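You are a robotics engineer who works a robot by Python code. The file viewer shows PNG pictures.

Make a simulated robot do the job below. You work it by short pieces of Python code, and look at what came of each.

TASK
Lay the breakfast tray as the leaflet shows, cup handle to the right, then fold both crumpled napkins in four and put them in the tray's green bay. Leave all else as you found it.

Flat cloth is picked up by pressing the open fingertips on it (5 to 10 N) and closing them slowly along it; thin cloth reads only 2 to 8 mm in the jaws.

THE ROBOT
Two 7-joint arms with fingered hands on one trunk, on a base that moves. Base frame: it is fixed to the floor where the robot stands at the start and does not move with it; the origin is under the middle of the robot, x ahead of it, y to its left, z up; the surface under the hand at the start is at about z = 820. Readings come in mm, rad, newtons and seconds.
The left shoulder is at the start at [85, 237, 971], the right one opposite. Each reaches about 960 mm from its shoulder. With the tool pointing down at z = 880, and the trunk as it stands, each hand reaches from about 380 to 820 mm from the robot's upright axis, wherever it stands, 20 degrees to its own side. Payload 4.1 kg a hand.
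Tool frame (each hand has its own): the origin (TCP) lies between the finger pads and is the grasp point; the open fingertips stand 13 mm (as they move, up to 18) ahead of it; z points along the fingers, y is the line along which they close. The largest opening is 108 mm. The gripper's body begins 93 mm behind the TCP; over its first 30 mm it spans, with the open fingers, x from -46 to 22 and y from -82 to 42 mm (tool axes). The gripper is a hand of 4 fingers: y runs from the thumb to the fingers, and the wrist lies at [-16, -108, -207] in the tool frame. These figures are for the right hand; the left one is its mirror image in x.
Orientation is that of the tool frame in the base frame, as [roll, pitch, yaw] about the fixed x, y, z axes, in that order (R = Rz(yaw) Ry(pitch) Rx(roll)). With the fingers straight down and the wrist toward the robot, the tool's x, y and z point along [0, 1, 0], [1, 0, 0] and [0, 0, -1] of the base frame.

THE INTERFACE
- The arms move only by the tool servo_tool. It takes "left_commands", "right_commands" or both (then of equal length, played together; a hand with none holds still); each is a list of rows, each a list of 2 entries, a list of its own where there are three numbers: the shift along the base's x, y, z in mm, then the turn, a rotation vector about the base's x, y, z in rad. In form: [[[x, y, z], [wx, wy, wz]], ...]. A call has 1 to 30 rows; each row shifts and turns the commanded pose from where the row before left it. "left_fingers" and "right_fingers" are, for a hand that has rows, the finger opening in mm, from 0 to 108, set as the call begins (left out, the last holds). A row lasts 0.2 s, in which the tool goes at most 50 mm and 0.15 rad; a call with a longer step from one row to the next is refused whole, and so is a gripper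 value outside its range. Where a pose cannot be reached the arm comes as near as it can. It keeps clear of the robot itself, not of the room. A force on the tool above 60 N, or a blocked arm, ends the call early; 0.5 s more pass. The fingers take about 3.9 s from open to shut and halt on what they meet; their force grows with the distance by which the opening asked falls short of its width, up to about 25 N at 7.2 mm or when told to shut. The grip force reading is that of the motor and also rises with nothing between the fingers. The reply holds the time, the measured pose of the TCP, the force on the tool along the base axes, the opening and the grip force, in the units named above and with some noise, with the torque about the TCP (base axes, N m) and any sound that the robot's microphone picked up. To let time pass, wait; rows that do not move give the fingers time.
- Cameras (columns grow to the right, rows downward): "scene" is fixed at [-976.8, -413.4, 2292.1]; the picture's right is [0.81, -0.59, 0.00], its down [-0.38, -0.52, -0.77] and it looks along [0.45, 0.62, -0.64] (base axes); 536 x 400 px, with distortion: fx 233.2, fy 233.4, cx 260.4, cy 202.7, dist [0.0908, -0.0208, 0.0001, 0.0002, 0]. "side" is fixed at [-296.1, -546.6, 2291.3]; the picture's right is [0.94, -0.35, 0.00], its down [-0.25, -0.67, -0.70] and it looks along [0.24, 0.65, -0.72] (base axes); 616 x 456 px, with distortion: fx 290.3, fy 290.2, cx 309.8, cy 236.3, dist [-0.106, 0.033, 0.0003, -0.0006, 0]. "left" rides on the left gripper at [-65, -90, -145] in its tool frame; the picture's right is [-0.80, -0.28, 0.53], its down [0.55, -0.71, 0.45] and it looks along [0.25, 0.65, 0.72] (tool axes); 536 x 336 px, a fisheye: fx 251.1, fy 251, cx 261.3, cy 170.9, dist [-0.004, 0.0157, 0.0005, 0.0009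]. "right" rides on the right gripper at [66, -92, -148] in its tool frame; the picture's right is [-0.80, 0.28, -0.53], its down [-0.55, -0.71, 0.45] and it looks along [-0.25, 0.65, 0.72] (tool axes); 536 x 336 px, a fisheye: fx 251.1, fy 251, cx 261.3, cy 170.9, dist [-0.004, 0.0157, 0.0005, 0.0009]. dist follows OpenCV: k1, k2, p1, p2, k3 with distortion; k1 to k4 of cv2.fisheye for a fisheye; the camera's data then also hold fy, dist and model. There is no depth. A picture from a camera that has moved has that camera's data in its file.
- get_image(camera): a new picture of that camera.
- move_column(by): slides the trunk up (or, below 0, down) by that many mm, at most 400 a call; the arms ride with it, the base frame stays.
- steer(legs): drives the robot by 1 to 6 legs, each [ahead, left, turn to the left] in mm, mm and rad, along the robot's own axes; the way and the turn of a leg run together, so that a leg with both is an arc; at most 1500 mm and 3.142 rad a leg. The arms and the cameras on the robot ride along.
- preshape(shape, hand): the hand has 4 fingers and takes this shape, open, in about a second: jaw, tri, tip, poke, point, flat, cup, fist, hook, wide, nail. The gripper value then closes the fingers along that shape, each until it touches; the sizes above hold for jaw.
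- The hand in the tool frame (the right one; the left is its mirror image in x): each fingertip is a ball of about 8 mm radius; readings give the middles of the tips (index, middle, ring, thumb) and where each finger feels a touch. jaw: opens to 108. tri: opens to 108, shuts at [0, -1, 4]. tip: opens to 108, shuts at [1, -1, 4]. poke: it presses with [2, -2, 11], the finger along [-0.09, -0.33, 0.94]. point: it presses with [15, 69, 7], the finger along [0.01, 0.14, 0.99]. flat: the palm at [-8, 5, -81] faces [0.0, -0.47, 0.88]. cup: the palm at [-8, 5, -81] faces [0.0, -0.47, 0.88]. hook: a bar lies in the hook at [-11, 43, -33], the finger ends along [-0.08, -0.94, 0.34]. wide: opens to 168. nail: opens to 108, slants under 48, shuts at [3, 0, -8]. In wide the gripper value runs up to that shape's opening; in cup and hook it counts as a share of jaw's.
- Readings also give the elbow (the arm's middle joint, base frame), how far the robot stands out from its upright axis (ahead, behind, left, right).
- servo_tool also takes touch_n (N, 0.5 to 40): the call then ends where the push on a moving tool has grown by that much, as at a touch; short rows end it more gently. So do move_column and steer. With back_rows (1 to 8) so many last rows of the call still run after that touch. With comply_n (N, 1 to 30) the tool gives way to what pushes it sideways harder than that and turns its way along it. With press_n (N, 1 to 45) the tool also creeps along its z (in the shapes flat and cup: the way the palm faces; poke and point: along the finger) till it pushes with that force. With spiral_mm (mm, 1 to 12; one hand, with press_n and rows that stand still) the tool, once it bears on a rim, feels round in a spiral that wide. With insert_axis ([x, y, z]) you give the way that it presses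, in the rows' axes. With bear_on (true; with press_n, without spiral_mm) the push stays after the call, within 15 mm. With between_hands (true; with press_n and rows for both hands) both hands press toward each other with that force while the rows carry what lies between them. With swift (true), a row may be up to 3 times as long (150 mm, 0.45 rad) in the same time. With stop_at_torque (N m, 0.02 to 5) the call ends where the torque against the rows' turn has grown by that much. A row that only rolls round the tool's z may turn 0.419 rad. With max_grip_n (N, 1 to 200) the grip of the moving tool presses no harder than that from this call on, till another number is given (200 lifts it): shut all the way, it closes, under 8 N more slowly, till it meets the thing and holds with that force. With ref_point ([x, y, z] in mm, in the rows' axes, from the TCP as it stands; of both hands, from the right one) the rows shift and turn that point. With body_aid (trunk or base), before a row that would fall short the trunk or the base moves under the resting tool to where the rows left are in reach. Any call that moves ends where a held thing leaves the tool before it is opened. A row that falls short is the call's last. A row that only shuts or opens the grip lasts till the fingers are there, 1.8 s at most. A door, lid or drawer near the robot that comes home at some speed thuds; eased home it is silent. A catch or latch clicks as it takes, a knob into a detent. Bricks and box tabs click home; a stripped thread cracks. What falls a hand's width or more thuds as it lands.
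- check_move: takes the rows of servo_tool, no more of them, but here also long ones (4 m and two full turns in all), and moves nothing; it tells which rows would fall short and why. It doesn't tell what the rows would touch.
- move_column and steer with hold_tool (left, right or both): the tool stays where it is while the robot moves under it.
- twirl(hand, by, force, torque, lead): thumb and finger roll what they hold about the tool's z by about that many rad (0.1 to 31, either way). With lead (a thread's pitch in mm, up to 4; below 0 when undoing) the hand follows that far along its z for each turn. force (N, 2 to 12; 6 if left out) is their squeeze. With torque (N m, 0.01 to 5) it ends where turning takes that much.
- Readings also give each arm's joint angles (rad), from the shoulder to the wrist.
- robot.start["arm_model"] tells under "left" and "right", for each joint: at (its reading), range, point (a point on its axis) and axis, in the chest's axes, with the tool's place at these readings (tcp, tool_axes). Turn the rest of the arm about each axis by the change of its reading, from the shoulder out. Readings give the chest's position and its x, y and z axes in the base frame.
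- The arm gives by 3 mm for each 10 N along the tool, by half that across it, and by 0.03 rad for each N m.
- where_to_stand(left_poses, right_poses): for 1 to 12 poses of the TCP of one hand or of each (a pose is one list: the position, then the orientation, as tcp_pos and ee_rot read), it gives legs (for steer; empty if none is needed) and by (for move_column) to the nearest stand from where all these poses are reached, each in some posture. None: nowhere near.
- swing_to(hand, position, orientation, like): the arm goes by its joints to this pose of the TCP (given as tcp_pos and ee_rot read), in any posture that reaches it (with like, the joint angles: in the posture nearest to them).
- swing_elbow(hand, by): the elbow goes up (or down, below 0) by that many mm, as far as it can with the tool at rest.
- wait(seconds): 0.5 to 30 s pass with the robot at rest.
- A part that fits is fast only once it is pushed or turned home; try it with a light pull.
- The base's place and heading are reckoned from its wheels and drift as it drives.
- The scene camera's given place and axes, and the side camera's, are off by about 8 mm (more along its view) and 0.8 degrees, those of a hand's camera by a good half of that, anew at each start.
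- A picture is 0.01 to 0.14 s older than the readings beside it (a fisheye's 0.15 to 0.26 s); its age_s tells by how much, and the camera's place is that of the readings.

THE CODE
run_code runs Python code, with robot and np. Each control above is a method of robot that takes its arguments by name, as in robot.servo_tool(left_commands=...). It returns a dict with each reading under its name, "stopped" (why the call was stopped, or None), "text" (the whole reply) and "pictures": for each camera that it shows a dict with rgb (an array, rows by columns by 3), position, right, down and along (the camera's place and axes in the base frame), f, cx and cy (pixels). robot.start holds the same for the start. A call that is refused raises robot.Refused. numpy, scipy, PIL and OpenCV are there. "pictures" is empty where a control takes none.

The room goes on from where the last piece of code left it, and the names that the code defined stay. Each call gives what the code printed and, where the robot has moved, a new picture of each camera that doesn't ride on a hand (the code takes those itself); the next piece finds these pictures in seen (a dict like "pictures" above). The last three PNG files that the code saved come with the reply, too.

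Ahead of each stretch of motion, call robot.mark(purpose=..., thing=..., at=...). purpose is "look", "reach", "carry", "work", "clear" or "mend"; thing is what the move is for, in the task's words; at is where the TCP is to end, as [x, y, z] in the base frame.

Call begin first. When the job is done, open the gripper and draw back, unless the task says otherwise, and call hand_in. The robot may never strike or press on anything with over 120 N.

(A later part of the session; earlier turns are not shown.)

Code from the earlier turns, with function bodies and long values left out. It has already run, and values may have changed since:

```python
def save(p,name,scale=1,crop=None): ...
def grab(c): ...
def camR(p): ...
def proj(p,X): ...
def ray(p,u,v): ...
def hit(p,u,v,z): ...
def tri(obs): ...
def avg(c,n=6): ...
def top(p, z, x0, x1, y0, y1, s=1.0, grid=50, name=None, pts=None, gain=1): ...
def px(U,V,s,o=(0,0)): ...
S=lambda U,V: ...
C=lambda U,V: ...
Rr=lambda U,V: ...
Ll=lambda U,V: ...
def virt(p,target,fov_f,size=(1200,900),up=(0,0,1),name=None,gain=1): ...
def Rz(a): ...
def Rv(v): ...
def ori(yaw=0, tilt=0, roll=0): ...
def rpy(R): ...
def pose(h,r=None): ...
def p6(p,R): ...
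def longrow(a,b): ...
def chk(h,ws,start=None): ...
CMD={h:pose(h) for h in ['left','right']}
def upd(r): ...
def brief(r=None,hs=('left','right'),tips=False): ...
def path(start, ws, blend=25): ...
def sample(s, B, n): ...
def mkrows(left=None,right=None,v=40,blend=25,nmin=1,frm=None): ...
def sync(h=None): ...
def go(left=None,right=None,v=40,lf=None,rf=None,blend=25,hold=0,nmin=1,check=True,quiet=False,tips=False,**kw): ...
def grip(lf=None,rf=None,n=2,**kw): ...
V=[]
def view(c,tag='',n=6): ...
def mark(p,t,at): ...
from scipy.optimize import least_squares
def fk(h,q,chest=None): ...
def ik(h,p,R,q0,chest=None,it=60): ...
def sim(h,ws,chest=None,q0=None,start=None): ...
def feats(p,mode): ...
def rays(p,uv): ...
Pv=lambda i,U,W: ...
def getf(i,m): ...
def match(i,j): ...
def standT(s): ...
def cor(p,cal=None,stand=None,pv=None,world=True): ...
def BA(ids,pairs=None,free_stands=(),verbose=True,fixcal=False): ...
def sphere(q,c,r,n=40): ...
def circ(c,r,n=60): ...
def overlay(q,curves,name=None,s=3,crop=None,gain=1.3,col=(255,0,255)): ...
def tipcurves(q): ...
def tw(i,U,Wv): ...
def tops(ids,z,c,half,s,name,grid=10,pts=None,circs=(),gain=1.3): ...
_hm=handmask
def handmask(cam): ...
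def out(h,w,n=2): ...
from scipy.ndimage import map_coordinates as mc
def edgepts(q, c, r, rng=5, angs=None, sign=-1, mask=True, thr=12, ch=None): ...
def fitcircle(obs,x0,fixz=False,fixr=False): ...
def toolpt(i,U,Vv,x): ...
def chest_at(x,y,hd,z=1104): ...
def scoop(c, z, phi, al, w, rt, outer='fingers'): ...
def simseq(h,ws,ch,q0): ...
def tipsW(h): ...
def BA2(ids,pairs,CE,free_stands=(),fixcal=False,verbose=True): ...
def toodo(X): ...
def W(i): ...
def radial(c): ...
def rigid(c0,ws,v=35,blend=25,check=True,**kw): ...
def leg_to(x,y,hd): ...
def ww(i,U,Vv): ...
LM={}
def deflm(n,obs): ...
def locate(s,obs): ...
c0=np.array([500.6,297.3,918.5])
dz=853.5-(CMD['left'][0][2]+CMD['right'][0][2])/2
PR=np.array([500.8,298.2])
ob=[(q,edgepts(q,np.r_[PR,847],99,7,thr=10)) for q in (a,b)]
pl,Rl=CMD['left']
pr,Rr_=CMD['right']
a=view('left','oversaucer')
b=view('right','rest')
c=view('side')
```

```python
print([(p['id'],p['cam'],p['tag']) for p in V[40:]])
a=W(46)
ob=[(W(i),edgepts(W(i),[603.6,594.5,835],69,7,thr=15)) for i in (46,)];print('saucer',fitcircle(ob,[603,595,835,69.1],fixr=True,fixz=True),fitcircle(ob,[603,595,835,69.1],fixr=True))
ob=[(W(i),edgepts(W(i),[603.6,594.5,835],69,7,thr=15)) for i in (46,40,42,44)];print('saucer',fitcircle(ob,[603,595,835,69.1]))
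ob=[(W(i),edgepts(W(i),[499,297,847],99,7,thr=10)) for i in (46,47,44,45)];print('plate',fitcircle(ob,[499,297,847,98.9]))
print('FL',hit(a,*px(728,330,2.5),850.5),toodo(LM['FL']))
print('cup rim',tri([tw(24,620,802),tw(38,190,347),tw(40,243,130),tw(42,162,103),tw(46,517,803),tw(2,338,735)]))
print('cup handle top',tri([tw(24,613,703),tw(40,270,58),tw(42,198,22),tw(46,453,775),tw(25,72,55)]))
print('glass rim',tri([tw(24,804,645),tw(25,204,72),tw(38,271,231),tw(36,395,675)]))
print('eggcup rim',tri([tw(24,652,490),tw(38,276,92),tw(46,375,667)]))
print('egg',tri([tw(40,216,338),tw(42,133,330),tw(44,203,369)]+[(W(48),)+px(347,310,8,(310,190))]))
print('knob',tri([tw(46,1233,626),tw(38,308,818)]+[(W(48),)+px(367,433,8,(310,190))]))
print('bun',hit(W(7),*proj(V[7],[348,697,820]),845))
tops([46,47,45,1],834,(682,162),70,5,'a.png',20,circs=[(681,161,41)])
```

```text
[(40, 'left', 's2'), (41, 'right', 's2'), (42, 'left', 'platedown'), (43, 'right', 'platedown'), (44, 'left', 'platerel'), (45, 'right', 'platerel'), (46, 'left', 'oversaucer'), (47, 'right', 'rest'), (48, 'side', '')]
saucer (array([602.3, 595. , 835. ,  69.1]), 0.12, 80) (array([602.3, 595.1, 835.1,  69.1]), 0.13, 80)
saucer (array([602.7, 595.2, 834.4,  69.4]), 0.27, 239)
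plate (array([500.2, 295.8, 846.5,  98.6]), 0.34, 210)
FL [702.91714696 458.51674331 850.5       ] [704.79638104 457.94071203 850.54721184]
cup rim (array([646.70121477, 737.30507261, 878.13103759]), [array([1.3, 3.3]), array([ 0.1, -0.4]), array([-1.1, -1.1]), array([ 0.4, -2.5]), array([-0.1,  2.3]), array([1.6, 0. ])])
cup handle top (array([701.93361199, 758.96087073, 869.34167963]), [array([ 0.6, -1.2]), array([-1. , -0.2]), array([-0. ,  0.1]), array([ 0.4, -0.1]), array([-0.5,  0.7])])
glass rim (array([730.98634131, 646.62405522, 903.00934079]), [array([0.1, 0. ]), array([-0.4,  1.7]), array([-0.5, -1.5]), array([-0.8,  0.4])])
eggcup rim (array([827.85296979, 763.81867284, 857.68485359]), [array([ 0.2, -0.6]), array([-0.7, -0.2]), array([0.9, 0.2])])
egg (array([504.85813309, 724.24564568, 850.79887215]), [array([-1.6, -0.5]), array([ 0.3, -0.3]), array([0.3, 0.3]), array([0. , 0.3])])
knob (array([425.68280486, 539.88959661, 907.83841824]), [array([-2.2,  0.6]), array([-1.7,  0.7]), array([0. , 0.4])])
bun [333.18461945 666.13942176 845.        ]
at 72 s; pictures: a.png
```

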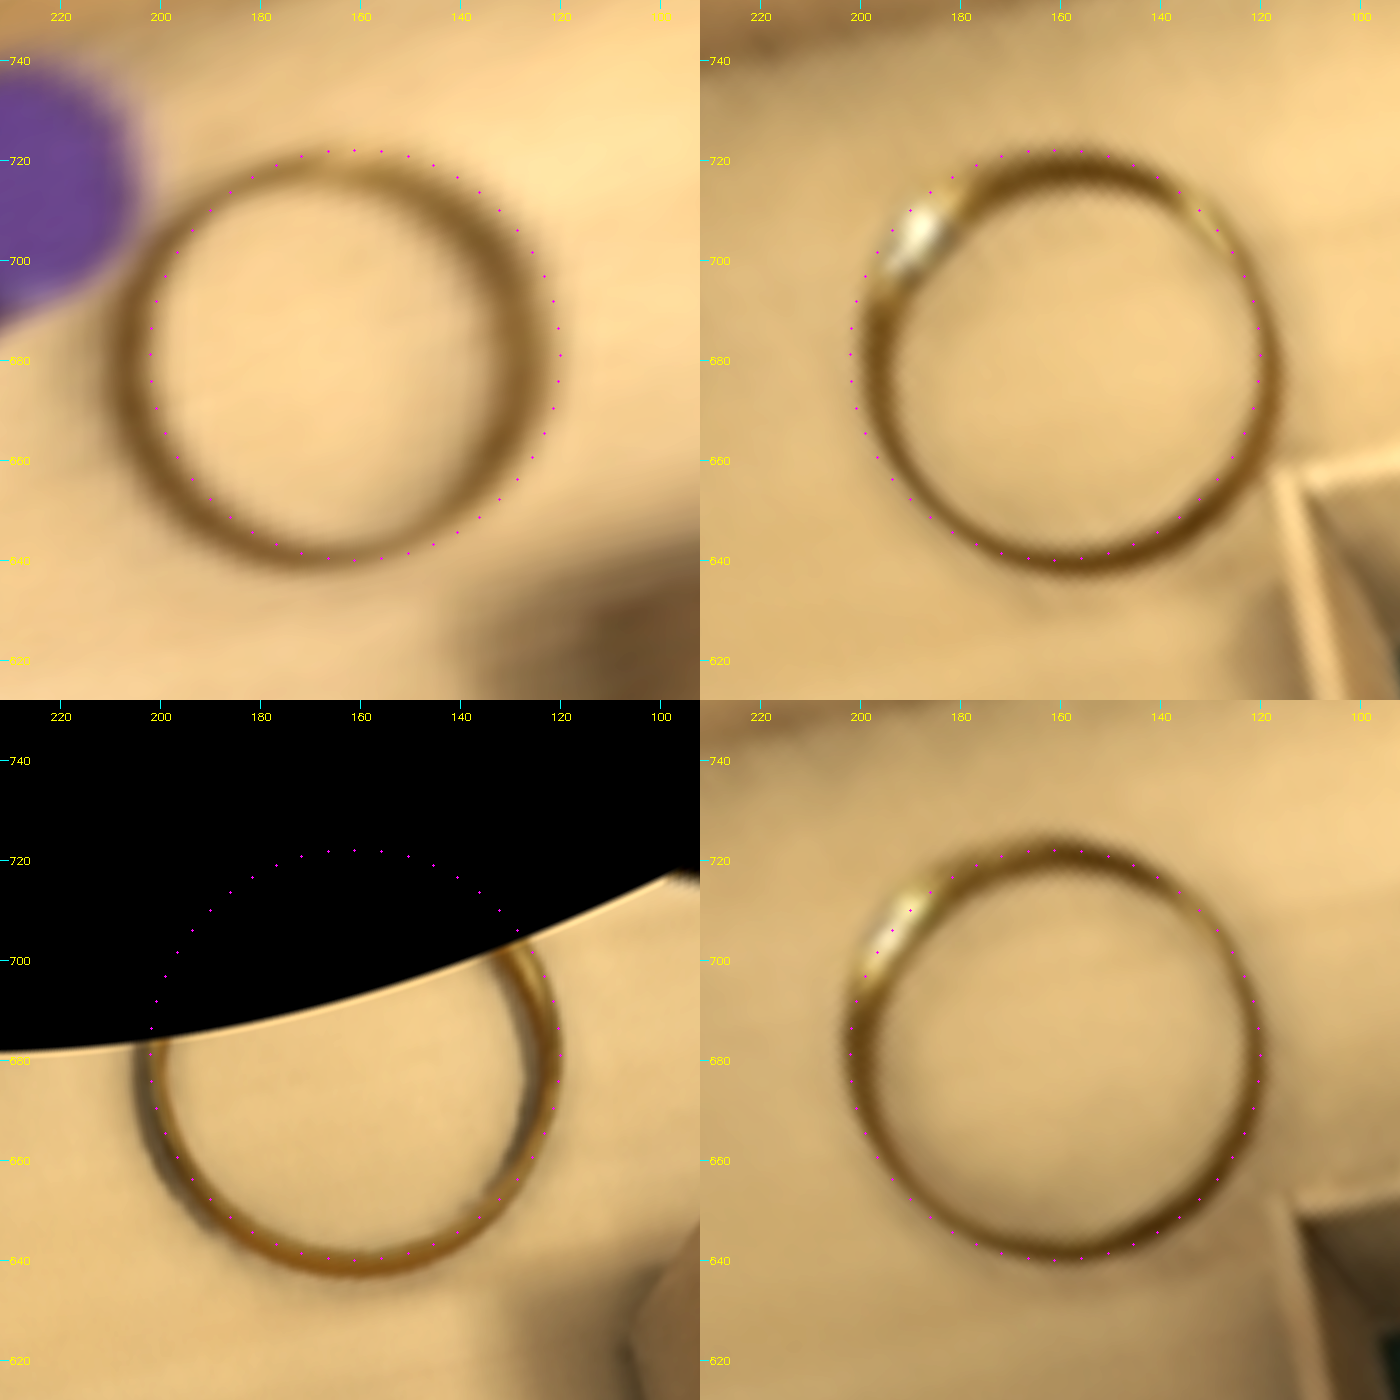

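```python
SA=np.array([602.5,595]);R=ori(-35)
def tcp_for(c,z,R,off): return np.r_[c[:2],z]-R@np.array([off[0],off[1],0])
go(left=[(tcp_for(SA,880,R,(9,0)),R),(tcp_for(SA,828,R,(9,0)),R)],lf=147,v=25,blend=15,tips=True)
print([(round(float(np.linalg.norm(t[:2]-SA)),1),round(float(t[2]),1)) for t in tipsW('left')])
a=W(view('left','atsaucer'));overlay(a,[sphere(a,c,8,24) for c in tipsW('left')]+[circ(np.r_[SA,835],69,120)],'a.png',s=2.5);
```

```text
t 74.1 stopped: None | base [18.3, 301.3, 0.174] chest z 1200.6
  left [596.  589.  827.4] rot [ -0.1  -0.1 -34.9] F [-0.9, 1.5, 2.0] T [-0.15, -0.03, 0.1] w 146.1 g 0.1 q [1.079, 1.103, -1.525, 1.965, 0.834, -0.565, 0.663] elb [268.0, 871.0, 1158.0]
    tips [[-9.1, 81.1, -8.9], [9.5, 80.9, -9.0], [27.9, 82.2, -13.2], [9.8, -81.8, -7.8]]
   > left joints allow a turn about the tool's z of: [0.175, -2.443]
  err left [-1.3  1.4 -0.6] [-0.003 -0.     0.002]
[(81.1, 836.4), (79.0, 836.5), (82.6, 840.7), (83.7, 835.1)]
at 74 s; pictures: scene, side, a.png
```

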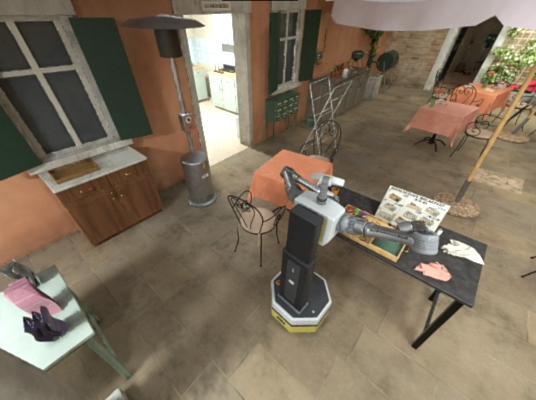

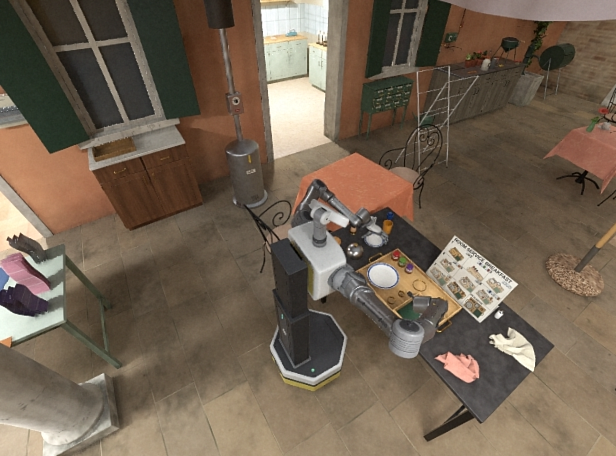

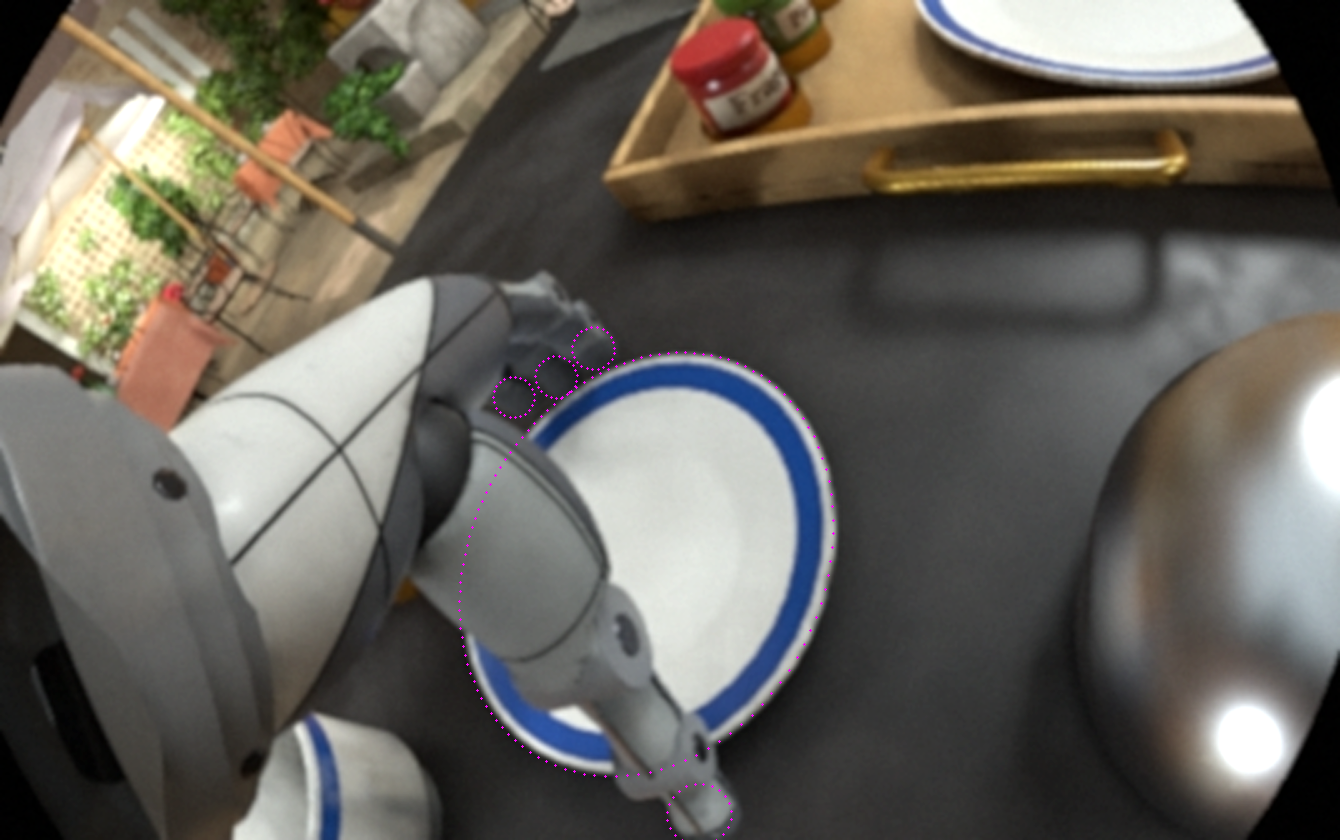

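```python
go(left=[(tcp_for(SA,826,R,(9,-1.5)),R)],lf=115,nmin=2,hold=3,max_grip_n=10,tips=True)
print([(round(float(np.linalg.norm(t[:2]-SA)),1),round(float(t[2]),1)) for t in tipsW('left')])
a=W(view('left','gsaucer'));overlay(a,[sphere(a,c,8,24) for c in tipsW('left')]+[circ(np.r_[SA,835],69,120)],'a.png',s=2.5);
```

```text
t 75.6 stopped: None | base [18.3, 301.3, 0.174] chest z 1200.6
  left [597.1 588.1 826.5] rot [ -0.1  -0.2 -35. ] F [1.3, 1.3, 6.0] T [-0.01, 0.29, -0.04] w 134.2 g 10.0 q [1.077, 1.098, -1.525, 1.96, 0.831, -0.565, 0.663] elb [269.0, 870.0, 1156.0]
    tips [[-9.1, 71.7, -2.6], [10.1, 71.3, -2.0], [27.6, 71.4, -4.4], [8.8, -74.7, -4.6]]
   > left_mean force: [0.11, 1.44, 5.27]
   > left_touch: [[-8.1, 64.3, -11.2], [10.0, 67.6, -8.4], [25.4, 66.4, -7.9], [8.1, -67.6, -12.5]]
   > right_mean force: [-0.28, 0.2, 0.61]
   > left joints allow a turn about the tool's z of: [0.175, -2.443]
  err left [-1.5  1.3  0.5] [-0.004 -0.002  0.   ]
[(73.4, 829.4), (70.8, 828.7), (73.4, 831.1), (75.2, 830.8)]
at 76 s; pictures: scene, side, a.png
```

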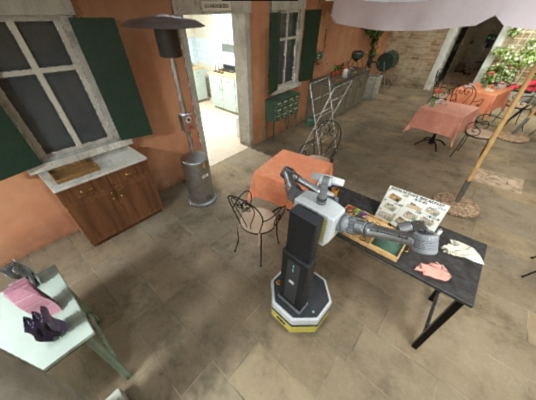

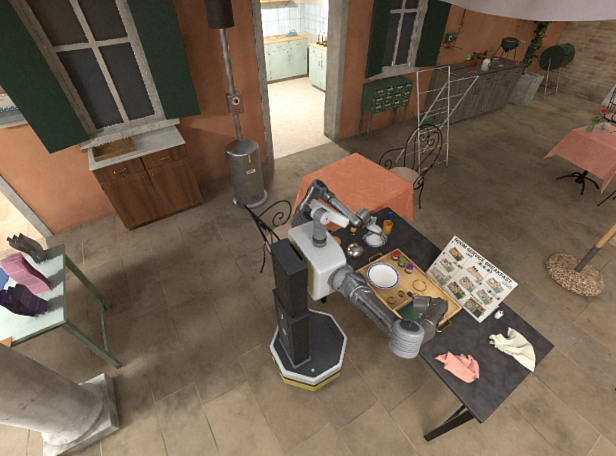

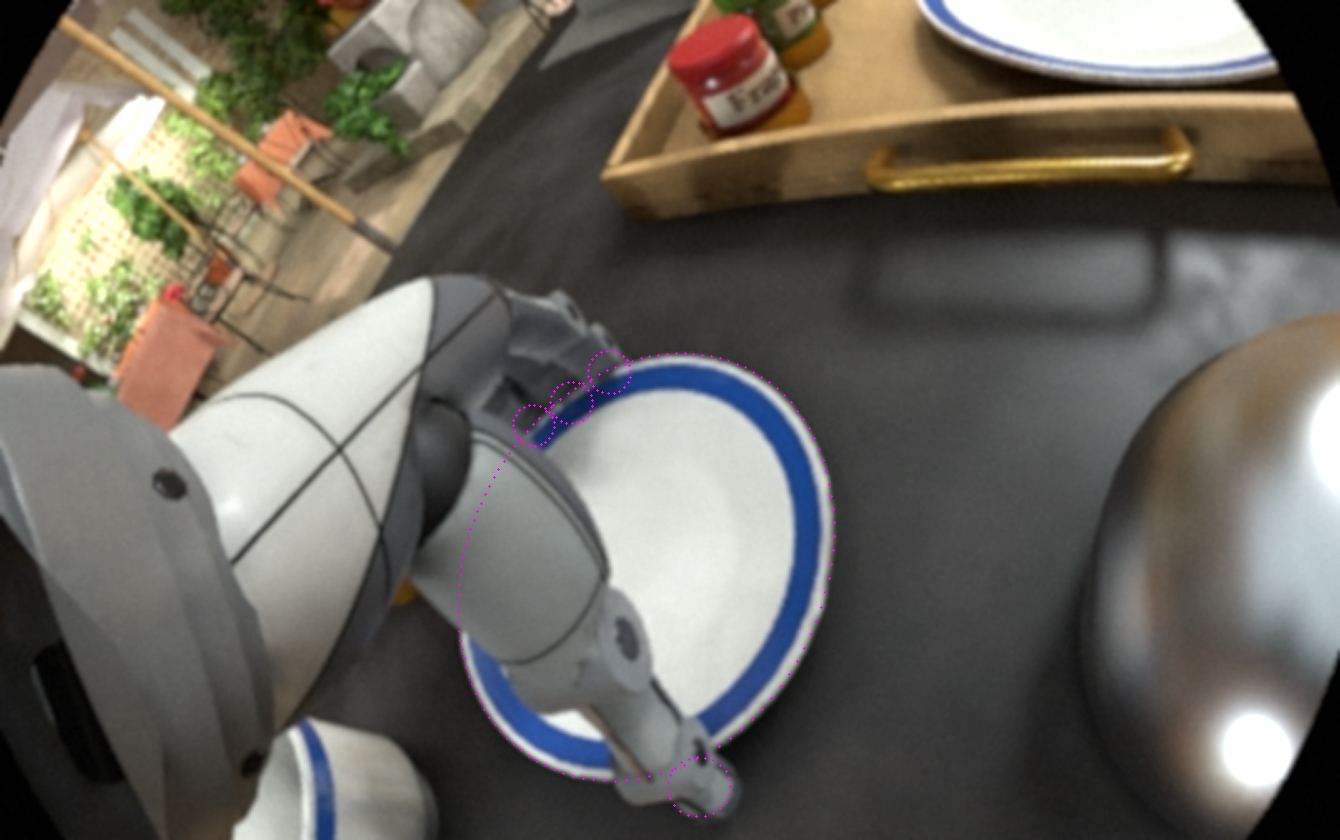

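```python
SR=np.array([680,161]);R2=ori(-52)
mark('carry','saucer',np.r_[SR,836])
p=CMD['left'][0]
go(left=[(p+[0,0,95],R),(tcp_for(SR,922,R2,(9,-1)),R2),(tcp_for(SR,868,R2,(9,-1)),R2)],v=32,blend=25,tips=True)
a=W(view('left','saucerover'));b=W(view('right','saucerover'))
ob=[(q,edgepts(q,np.r_[SR,877],69,7,thr=10)) for q in (a,b)];print('saucer',fitcircle(ob,np.r_[SR,877,69.2],fixr=True))
overlay(a,[circ(np.r_[SR,877],69,120)],'a.png',s=2.5);overlay(b,[circ(np.r_[SR,877],69,120),circ(np.r_[SR,833],40)],'b.png',s=4,crop=(0,0,300,220));
```

```text
t 80.4 stopped: None | base [18.3, 301.3, 0.174] chest z 1204.0
  left [672.3 155.5 866.9] rot [ -0.3  -0.1 -52.2] F [-1.2, 1.0, 2.3] T [0.2, 0.0, 0.12] w 134.2 g 10.3 q [1.429, 0.152, -1.534, 1.346, 1.08, -0.717, 0.611] elb [444.0, 543.0, 1147.0]
    tips [[-7.9, 70.4, -2.9], [10.1, 70.6, -1.1], [26.9, 70.3, -3.6], [8.6, -76.7, -4.5]]
   > left_touch: [[-7.4, 64.9, -9.9], [10.3, 67.3, -6.4], [26.2, 64.2, -7.5], [8.4, -68.7, -10.9]]
   > left joints allow a turn about the tool's z of: [0.873, -1.396]
  err left [-1.2  0.8 -1.1] [-0.004  0.003 -0.003]
saucer (array([679.9, 161.7, 876.2,  69.2]), 0.25, 118)
at 80 s; pictures: scene, side, a.png, b.png
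```

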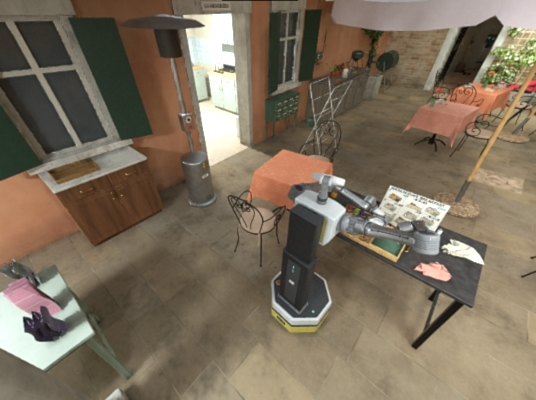

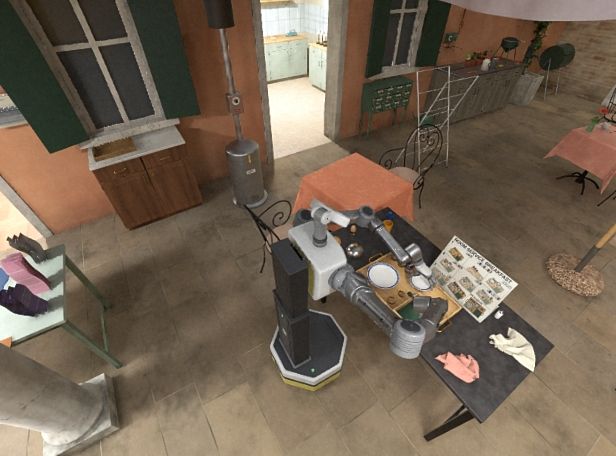

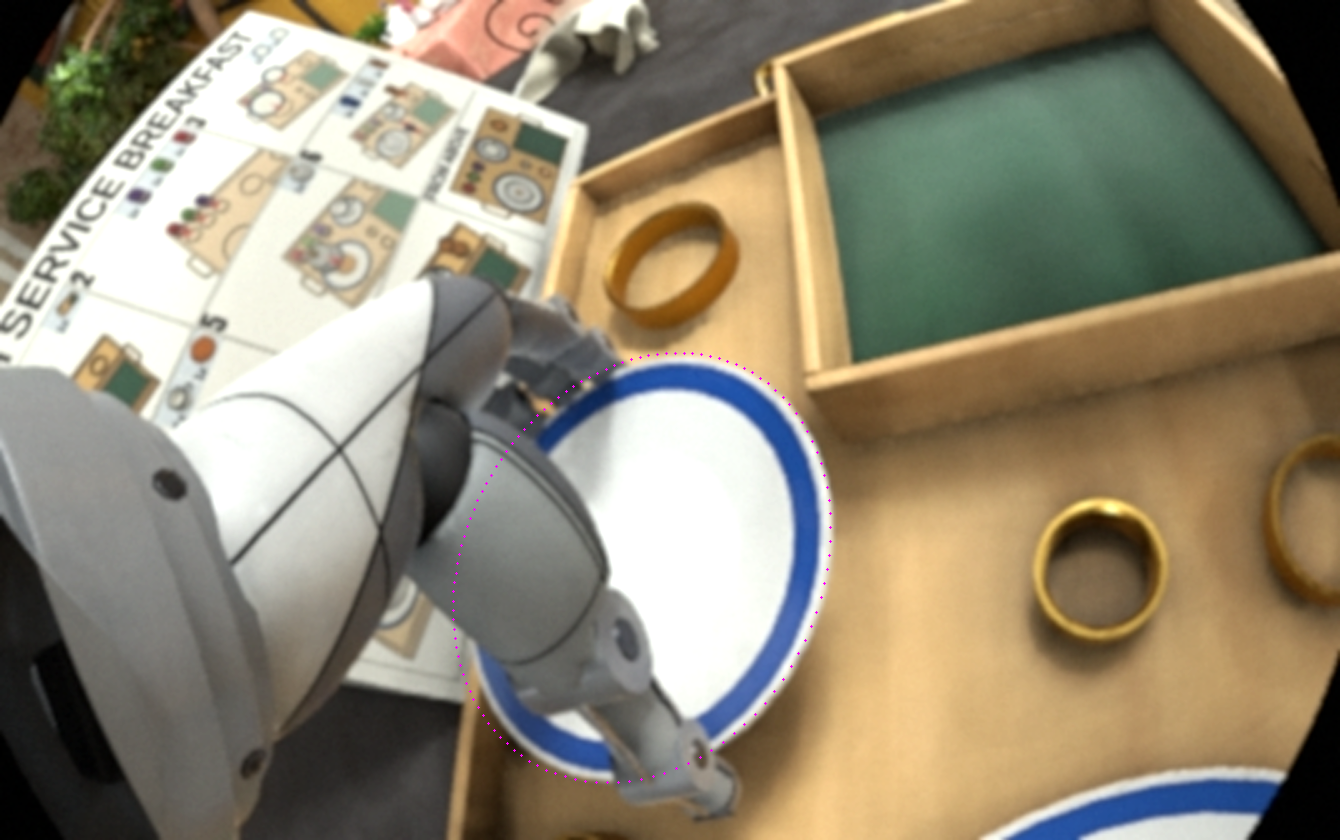

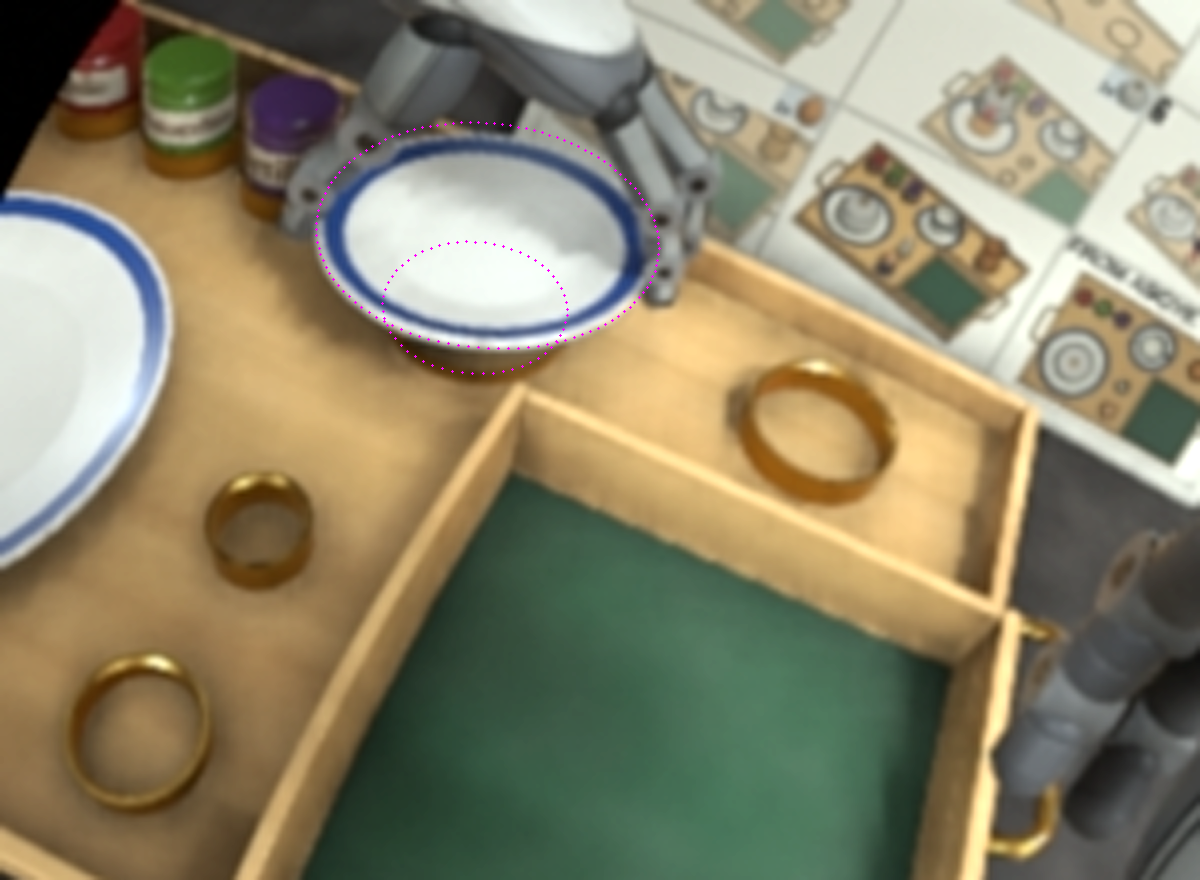

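```python
p=CMD['left'][0]
go(left=[([p[0],p[1]-1,850],R2),([p[0],p[1]-1,837],R2)],v=7,blend=3,touch_n=12,hold=1,tips=True)
a=W(view('left','saucerdown'));b=W(view('right','saucerdown'))
ob=[(q,edgepts(q,np.r_[SR,845],69,7,thr=10)) for q in (a,b)];print('saucer',fitcircle(ob,np.r_[SR,845,69.2],fixr=True))
overlay(b,[circ(np.r_[SR,845],69,120)],'b.png',s=4,crop=(0,0,300,220));
```

```text
t 82.6 stopped: None | base [18.3, 301.3, 0.174] chest z 1204.0
  left [672.2 154.6 840.2] rot [  0.    0.2 -52.3] F [0.9, 3.4, 8.8] T [-0.12, 0.25, -0.08] w 133.0 g 10.1 q [1.393, 0.12, -1.552, 1.293, 1.059, -0.695, 0.592] elb [440.0, 535.0, 1130.0]
    tips [[-7.9, 70.4, -2.9], [10.1, 70.6, -1.1], [27.9, 69.9, -3.9], [8.6, -76.7, -4.5]]
   > left_touch: [[-6.9, 64.7, -11.1], [9.5, 68.0, -8.4], [26.5, 65.2, -7.4], [7.5, -66.5, -14.3]]
   > left joints allow a turn about the tool's z of: [0.175, -1.396]
  err left [-1.3  0.9  3.2] [ 0.003  0.002 -0.005]
saucer (array([681.3, 159.2, 847.2,  69.2]), 0.62, 130)
at 83 s; pictures: scene, side, b.png
```

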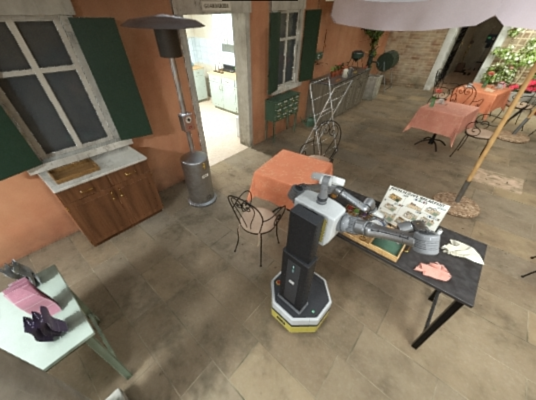

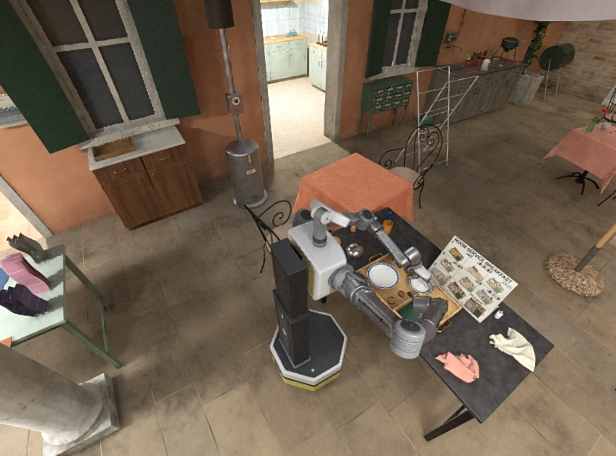

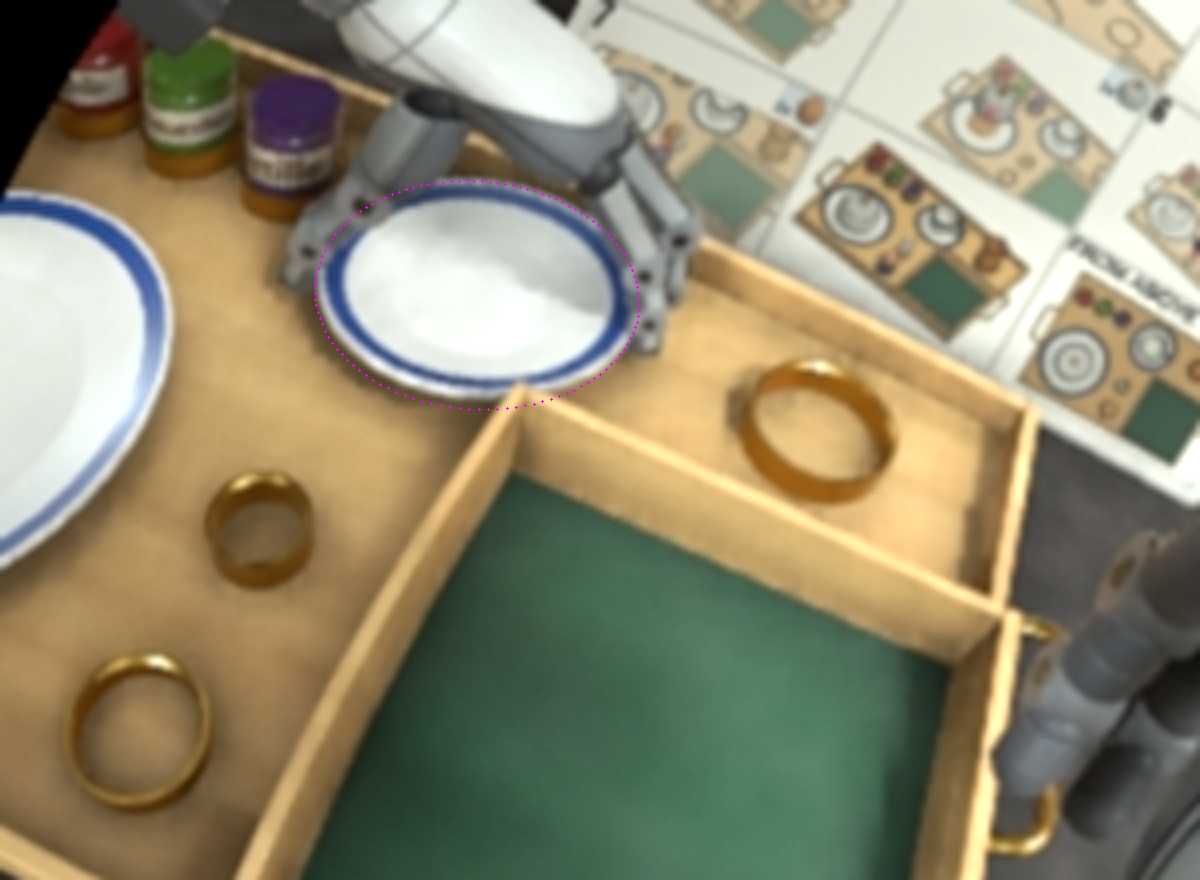

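```python
mark('clear','saucer',[672,154,900])
out('left',150,1)
p=CMD['left'][0]
go(left=[([p[0],p[1],915],R2)],v=30,tips=True)
def fittilt(obs,x0):
    D=[(q,rays(q,e)@camR(q)) for q,e in obs if len(e)]
    def res(x):
        n=np.array([x[3],x[4],1]);n/=np.linalg.norm(n);o=[]
        for q,w in D:
            X=q['position']+w*(((x[:3]-q['position'])@n)/(w@n))[:,None];o.append(np.linalg.norm(X-x[:3],axis=1)-x0[3])
        return np.concatenate(o)
    s=least_squares(res,np.r_[x0[:3],0,0],loss='cauchy',f_scale=.7)
    return np.round(s.x[:3],1),'tilt deg',np.round(np.degrees(s.x[3:]),1),round(float(np.median(np.abs(s.fun))),2),len(s.fun)
a=W(view('left','saucerrel'));b=W(view('right','saucerrel'))
ob=[(q,edgepts(q,np.r_[SR,845],69,6,thr=10)) for q in (a,b)];print('saucer',fittilt(ob,np.r_[SR,845,69.2]))
ob=[(W(i),edgepts(W(i),[499,297,847],99,7,thr=10)) for i in (46,47,44,45)];print('plate',fittilt(ob,[499,297,847,98.9]))
overlay(a,[circ(np.r_[SR,845],69,120)],'a.png',s=2.5);overlay(b,[circ(np.r_[SR,845],69,120)],'b.png',s=4,crop=(0,0,300,220));
tops([24,46,40,38,2,44],878,(655,742),70,3.5,'c.png',20,circs=[(646.7,737.3,34)],pts=[(702,759)])
```

```text
t 86.9 stopped: None | base [18.3, 301.3, 0.174] chest z 1204.0
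  left [671.9 155.8 915.5] rot [  0.1  -0.1 -51.8] F [0.4, 0.9, 1.6] T [0.05, 0.22, -0.13] w 150.2 g 0.0 q [1.482, 0.188, -1.473, 1.41, 1.114, -0.794, 0.62] elb [449.0, 551.0, 1172.0]
    tips [[-9.1, 82.2, -10.6], [9.6, 81.7, -10.5], [27.9, 82.7, -14.2], [9.7, -82.4, -10.8]]
   > left joints allow a turn about the tool's z of: [0.873, -1.571]
  err left [-1.6  2.1  0.5] [-0.    -0.003  0.004]
saucer (array([681.9, 159.7, 847.1]), 'tilt deg', array([3.6, 0.5]), 0.21, 165)
plate (array([499.8, 295.5, 846.8]), 'tilt deg', array([-0. ,  0.3]), 0.33, 210)
at 87 s; pictures: scene, side, a.png, b.png, c.png
```

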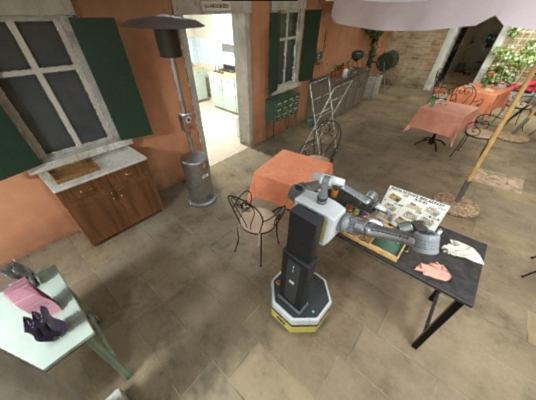

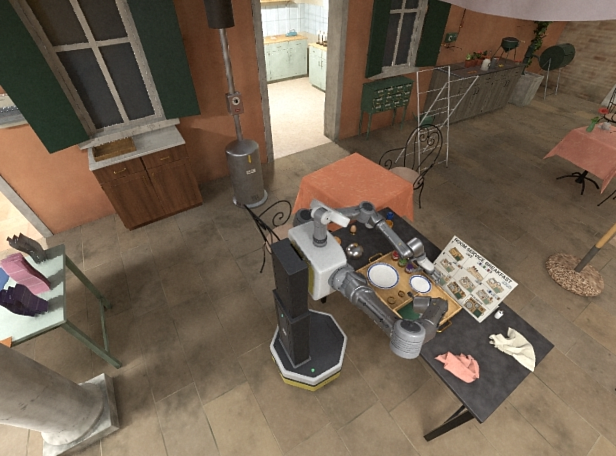

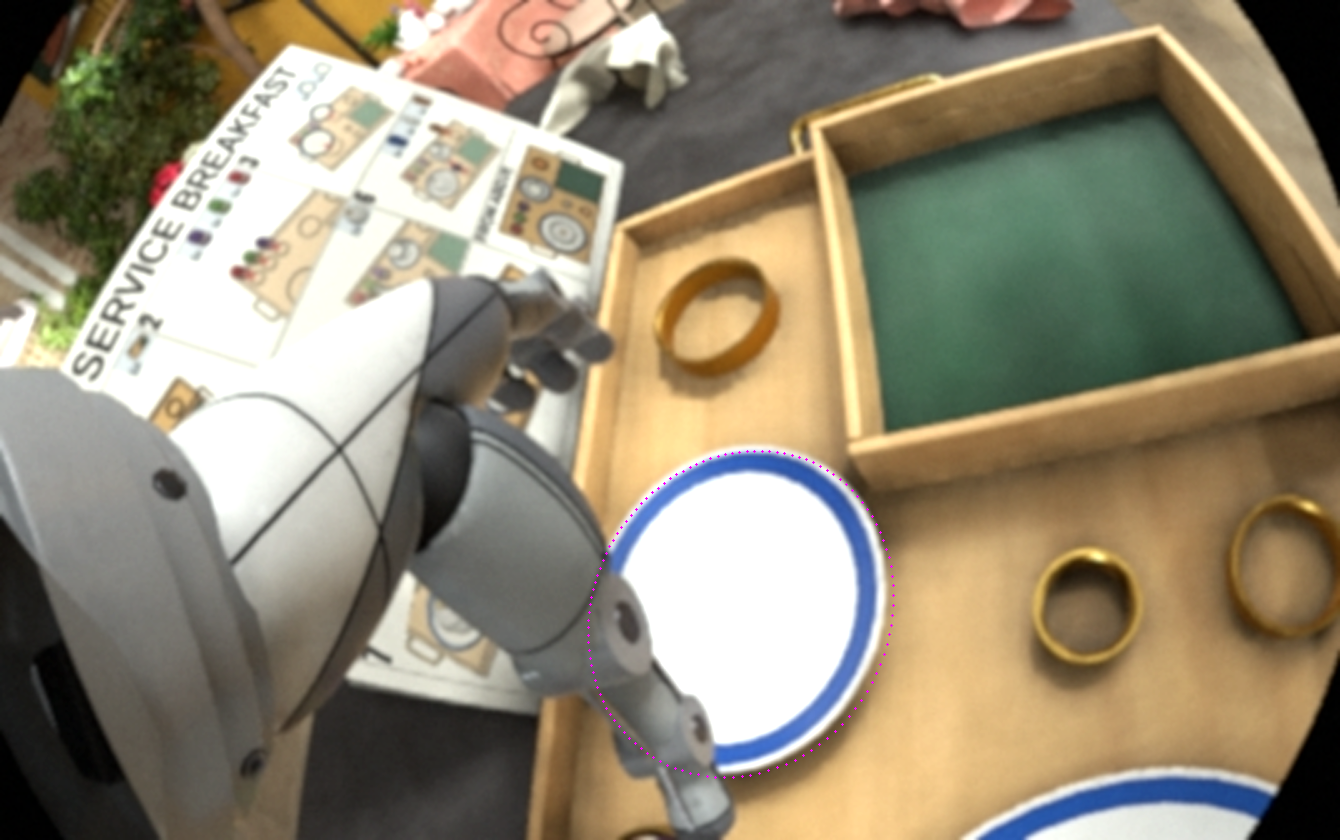

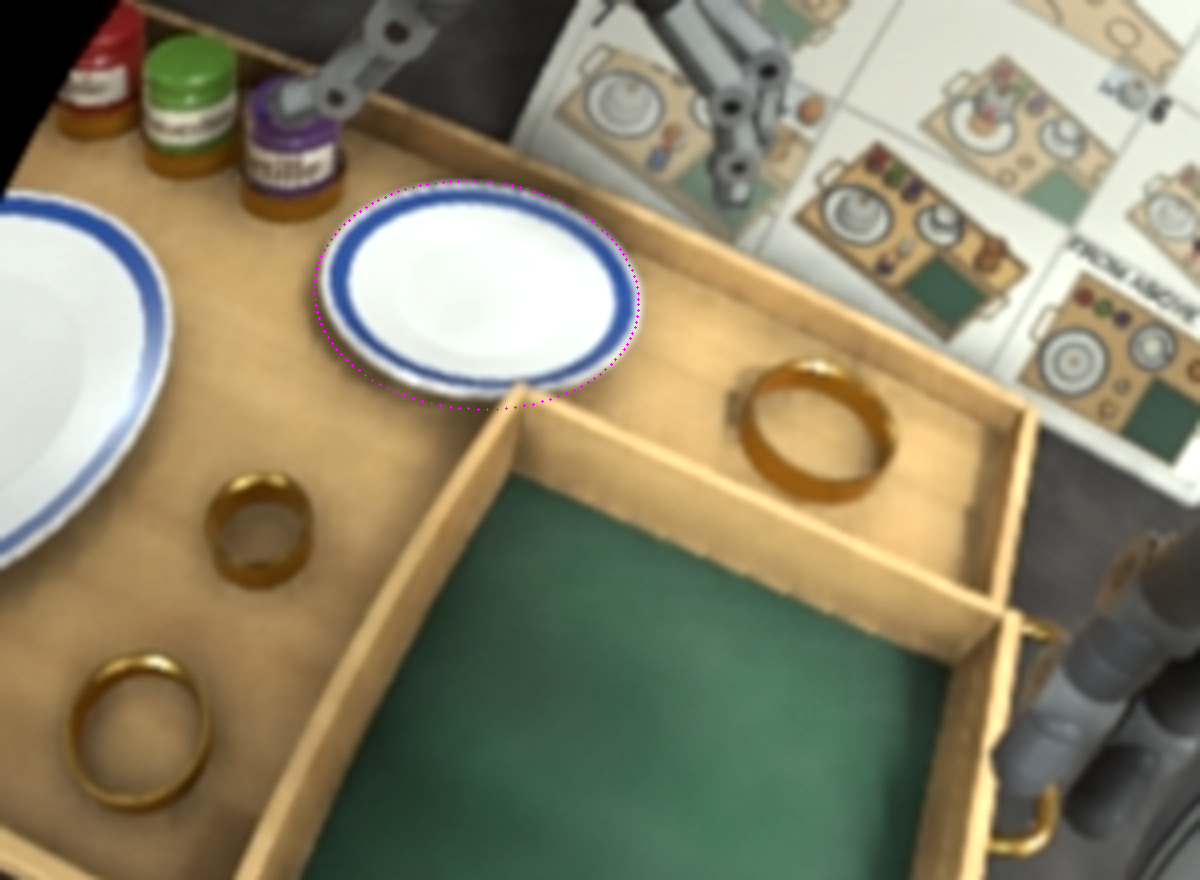

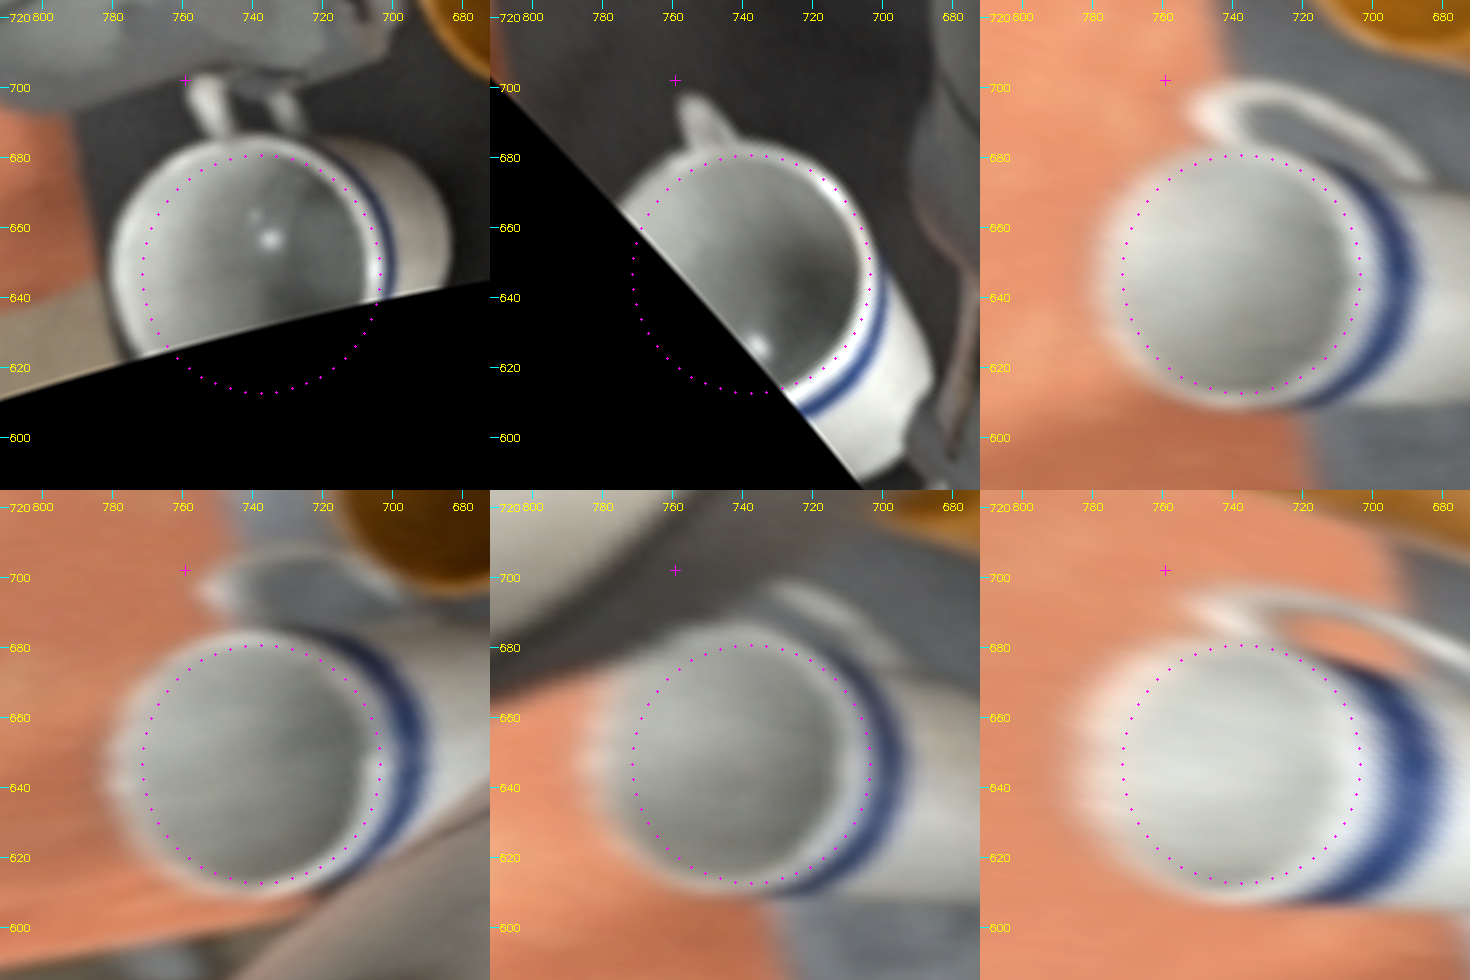

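```python
print([(p['id'],p['cam'],p['tag']) for p in V[48:]])
def ringpts(q,c,r,rng=5):
    # centre of the brass band: minimum of blue share
    g=q['rgb'].astype(float);g=(g[...,2]+5)/(g[...,0]+5)
    m=_hm(q['cam']);o=[]
    for a in np.linspace(0,2*np.pi,90,endpoint=False):
        rr=np.linspace(r-rng,r+rng,41);X=np.array(c,float)+rr[:,None]*[np.cos(a),np.sin(a),0];uv=proj(q,X)
        if uv.min()<2 or uv[:,0].max()>533 or uv[:,1].max()>333: continue
        if m[uv[:,1].astype(int),uv[:,0].astype(int)].min()==0: continue
        pr=mc(g,[uv[:,1],uv[:,0]],order=1);w=np.clip(min(pr[0],pr[-1])-pr,0,None)
        if w.max()>.05: o.append((uv*(w**2)[:,None]).sum(0)/(w**2).sum())
    return np.array(o)
for i in [0,2,12,19,21,22,38,40,42,1,13,23,39,41,47]:
    q=W(i);e=ringpts(q,[681,161,832],40.5,8)
    s=fitcircle([(q,e)],[681,161,832,40.5],fixz=True)[0] if len(e)>25 else None
    e=ringpts(q,[543,148,839],18,11)
    s2=fitcircle([(q,e)],[543,148,839,18],fixz=True)[0] if len(e)>25 else None
    print(i,V[i]['cam'],s,s2)
for i in [51,53,55,52,54,56]:
    q=W(i);e=ringpts(q,[543,148,839],18,11)
    s2=fitcircle([(q,e)],[543,148,839,18],fixz=True)[0] if len(e)>25 else None
    print(i,V[i]['cam'],V[i]['tag'],s2)
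for i in (55,56):
    q=W(i);print(fittilt([(q,edgepts(q,[682,160,847],69,5,thr=10))],[682,160,847,69.2]))
```

```text
[(48, 'side', ''), (49, 'left', 'atsaucer'), (50, 'left', 'gsaucer'), (51, 'left', 'saucerover'), (52, 'right', 'saucerover'), (53, 'left', 'saucerdown'), (54, 'right', 'saucerdown'), (55, 'left', 'saucerrel'), (56, 'right', 'saucerrel')]
0 left [682.2 162.9 831.   39.8] [541.3 151.7 838.8  16.7]
2 left [683.1 162.9 831.9  39.6] None
12 left [682.6 163.3 836.2  39.6] None
19 left [682.8 162.6 831.8  39.3] [545.6 151.8 839.   16.4]
21 left [682.8 162.1 832.   39.4] None
22 left [684.7 161.9 832.   39.5] [545.6 147.9 839.2  16.5]
38 left [683.8 162.8 832.3  39.6] None
40 left [683.4 162.3 832.   39.6] [544.  148.2 839.   14.6]
42 left [682.  162.8 832.   39.1] [546.6 153.6 838.5  15.5]
1 right [682.5 161.2 832.   39.6] [542.2 146.3 838.9  17. ]
13 right [683.3 160.2 832.   39.6] None
23 right [679.6 159.7 831.9  39.3] [540.  144.7 839.   16.9]
39 right [678.7 161.2 832.   39.1] [541.  149.9 839.   17.1]
41 right [680.5 162.  832.1  39.4] [541.9 148.2 839.   16.4]
47 right [680.2 158.1 832.   39.6] [539.7 142.8 839.   17. ]
51 left saucerover [542.5 147.5 839.   17. ]
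53 left saucerdown [542.6 147.9 839.1  16.9]
55 left saucerrel [541.8 147.7 839.   17.2]
52 right saucerover [539.7 142.8 839.   16.9]
54 right saucerdown [539.8 143.1 838.5  16.9]
56 right saucerrel [539.7 143.1 839.1  16.9]
(array([681.7, 160. , 848.7]), 'tilt deg', array([ 3. , -0.2]), 0.11, 61)
(array([683.7, 161.2, 844.8]), 'tilt deg', array([2.9, 0.2]), 0.17, 101)
at 87 s; pictures: none, as the robot has not moved
```

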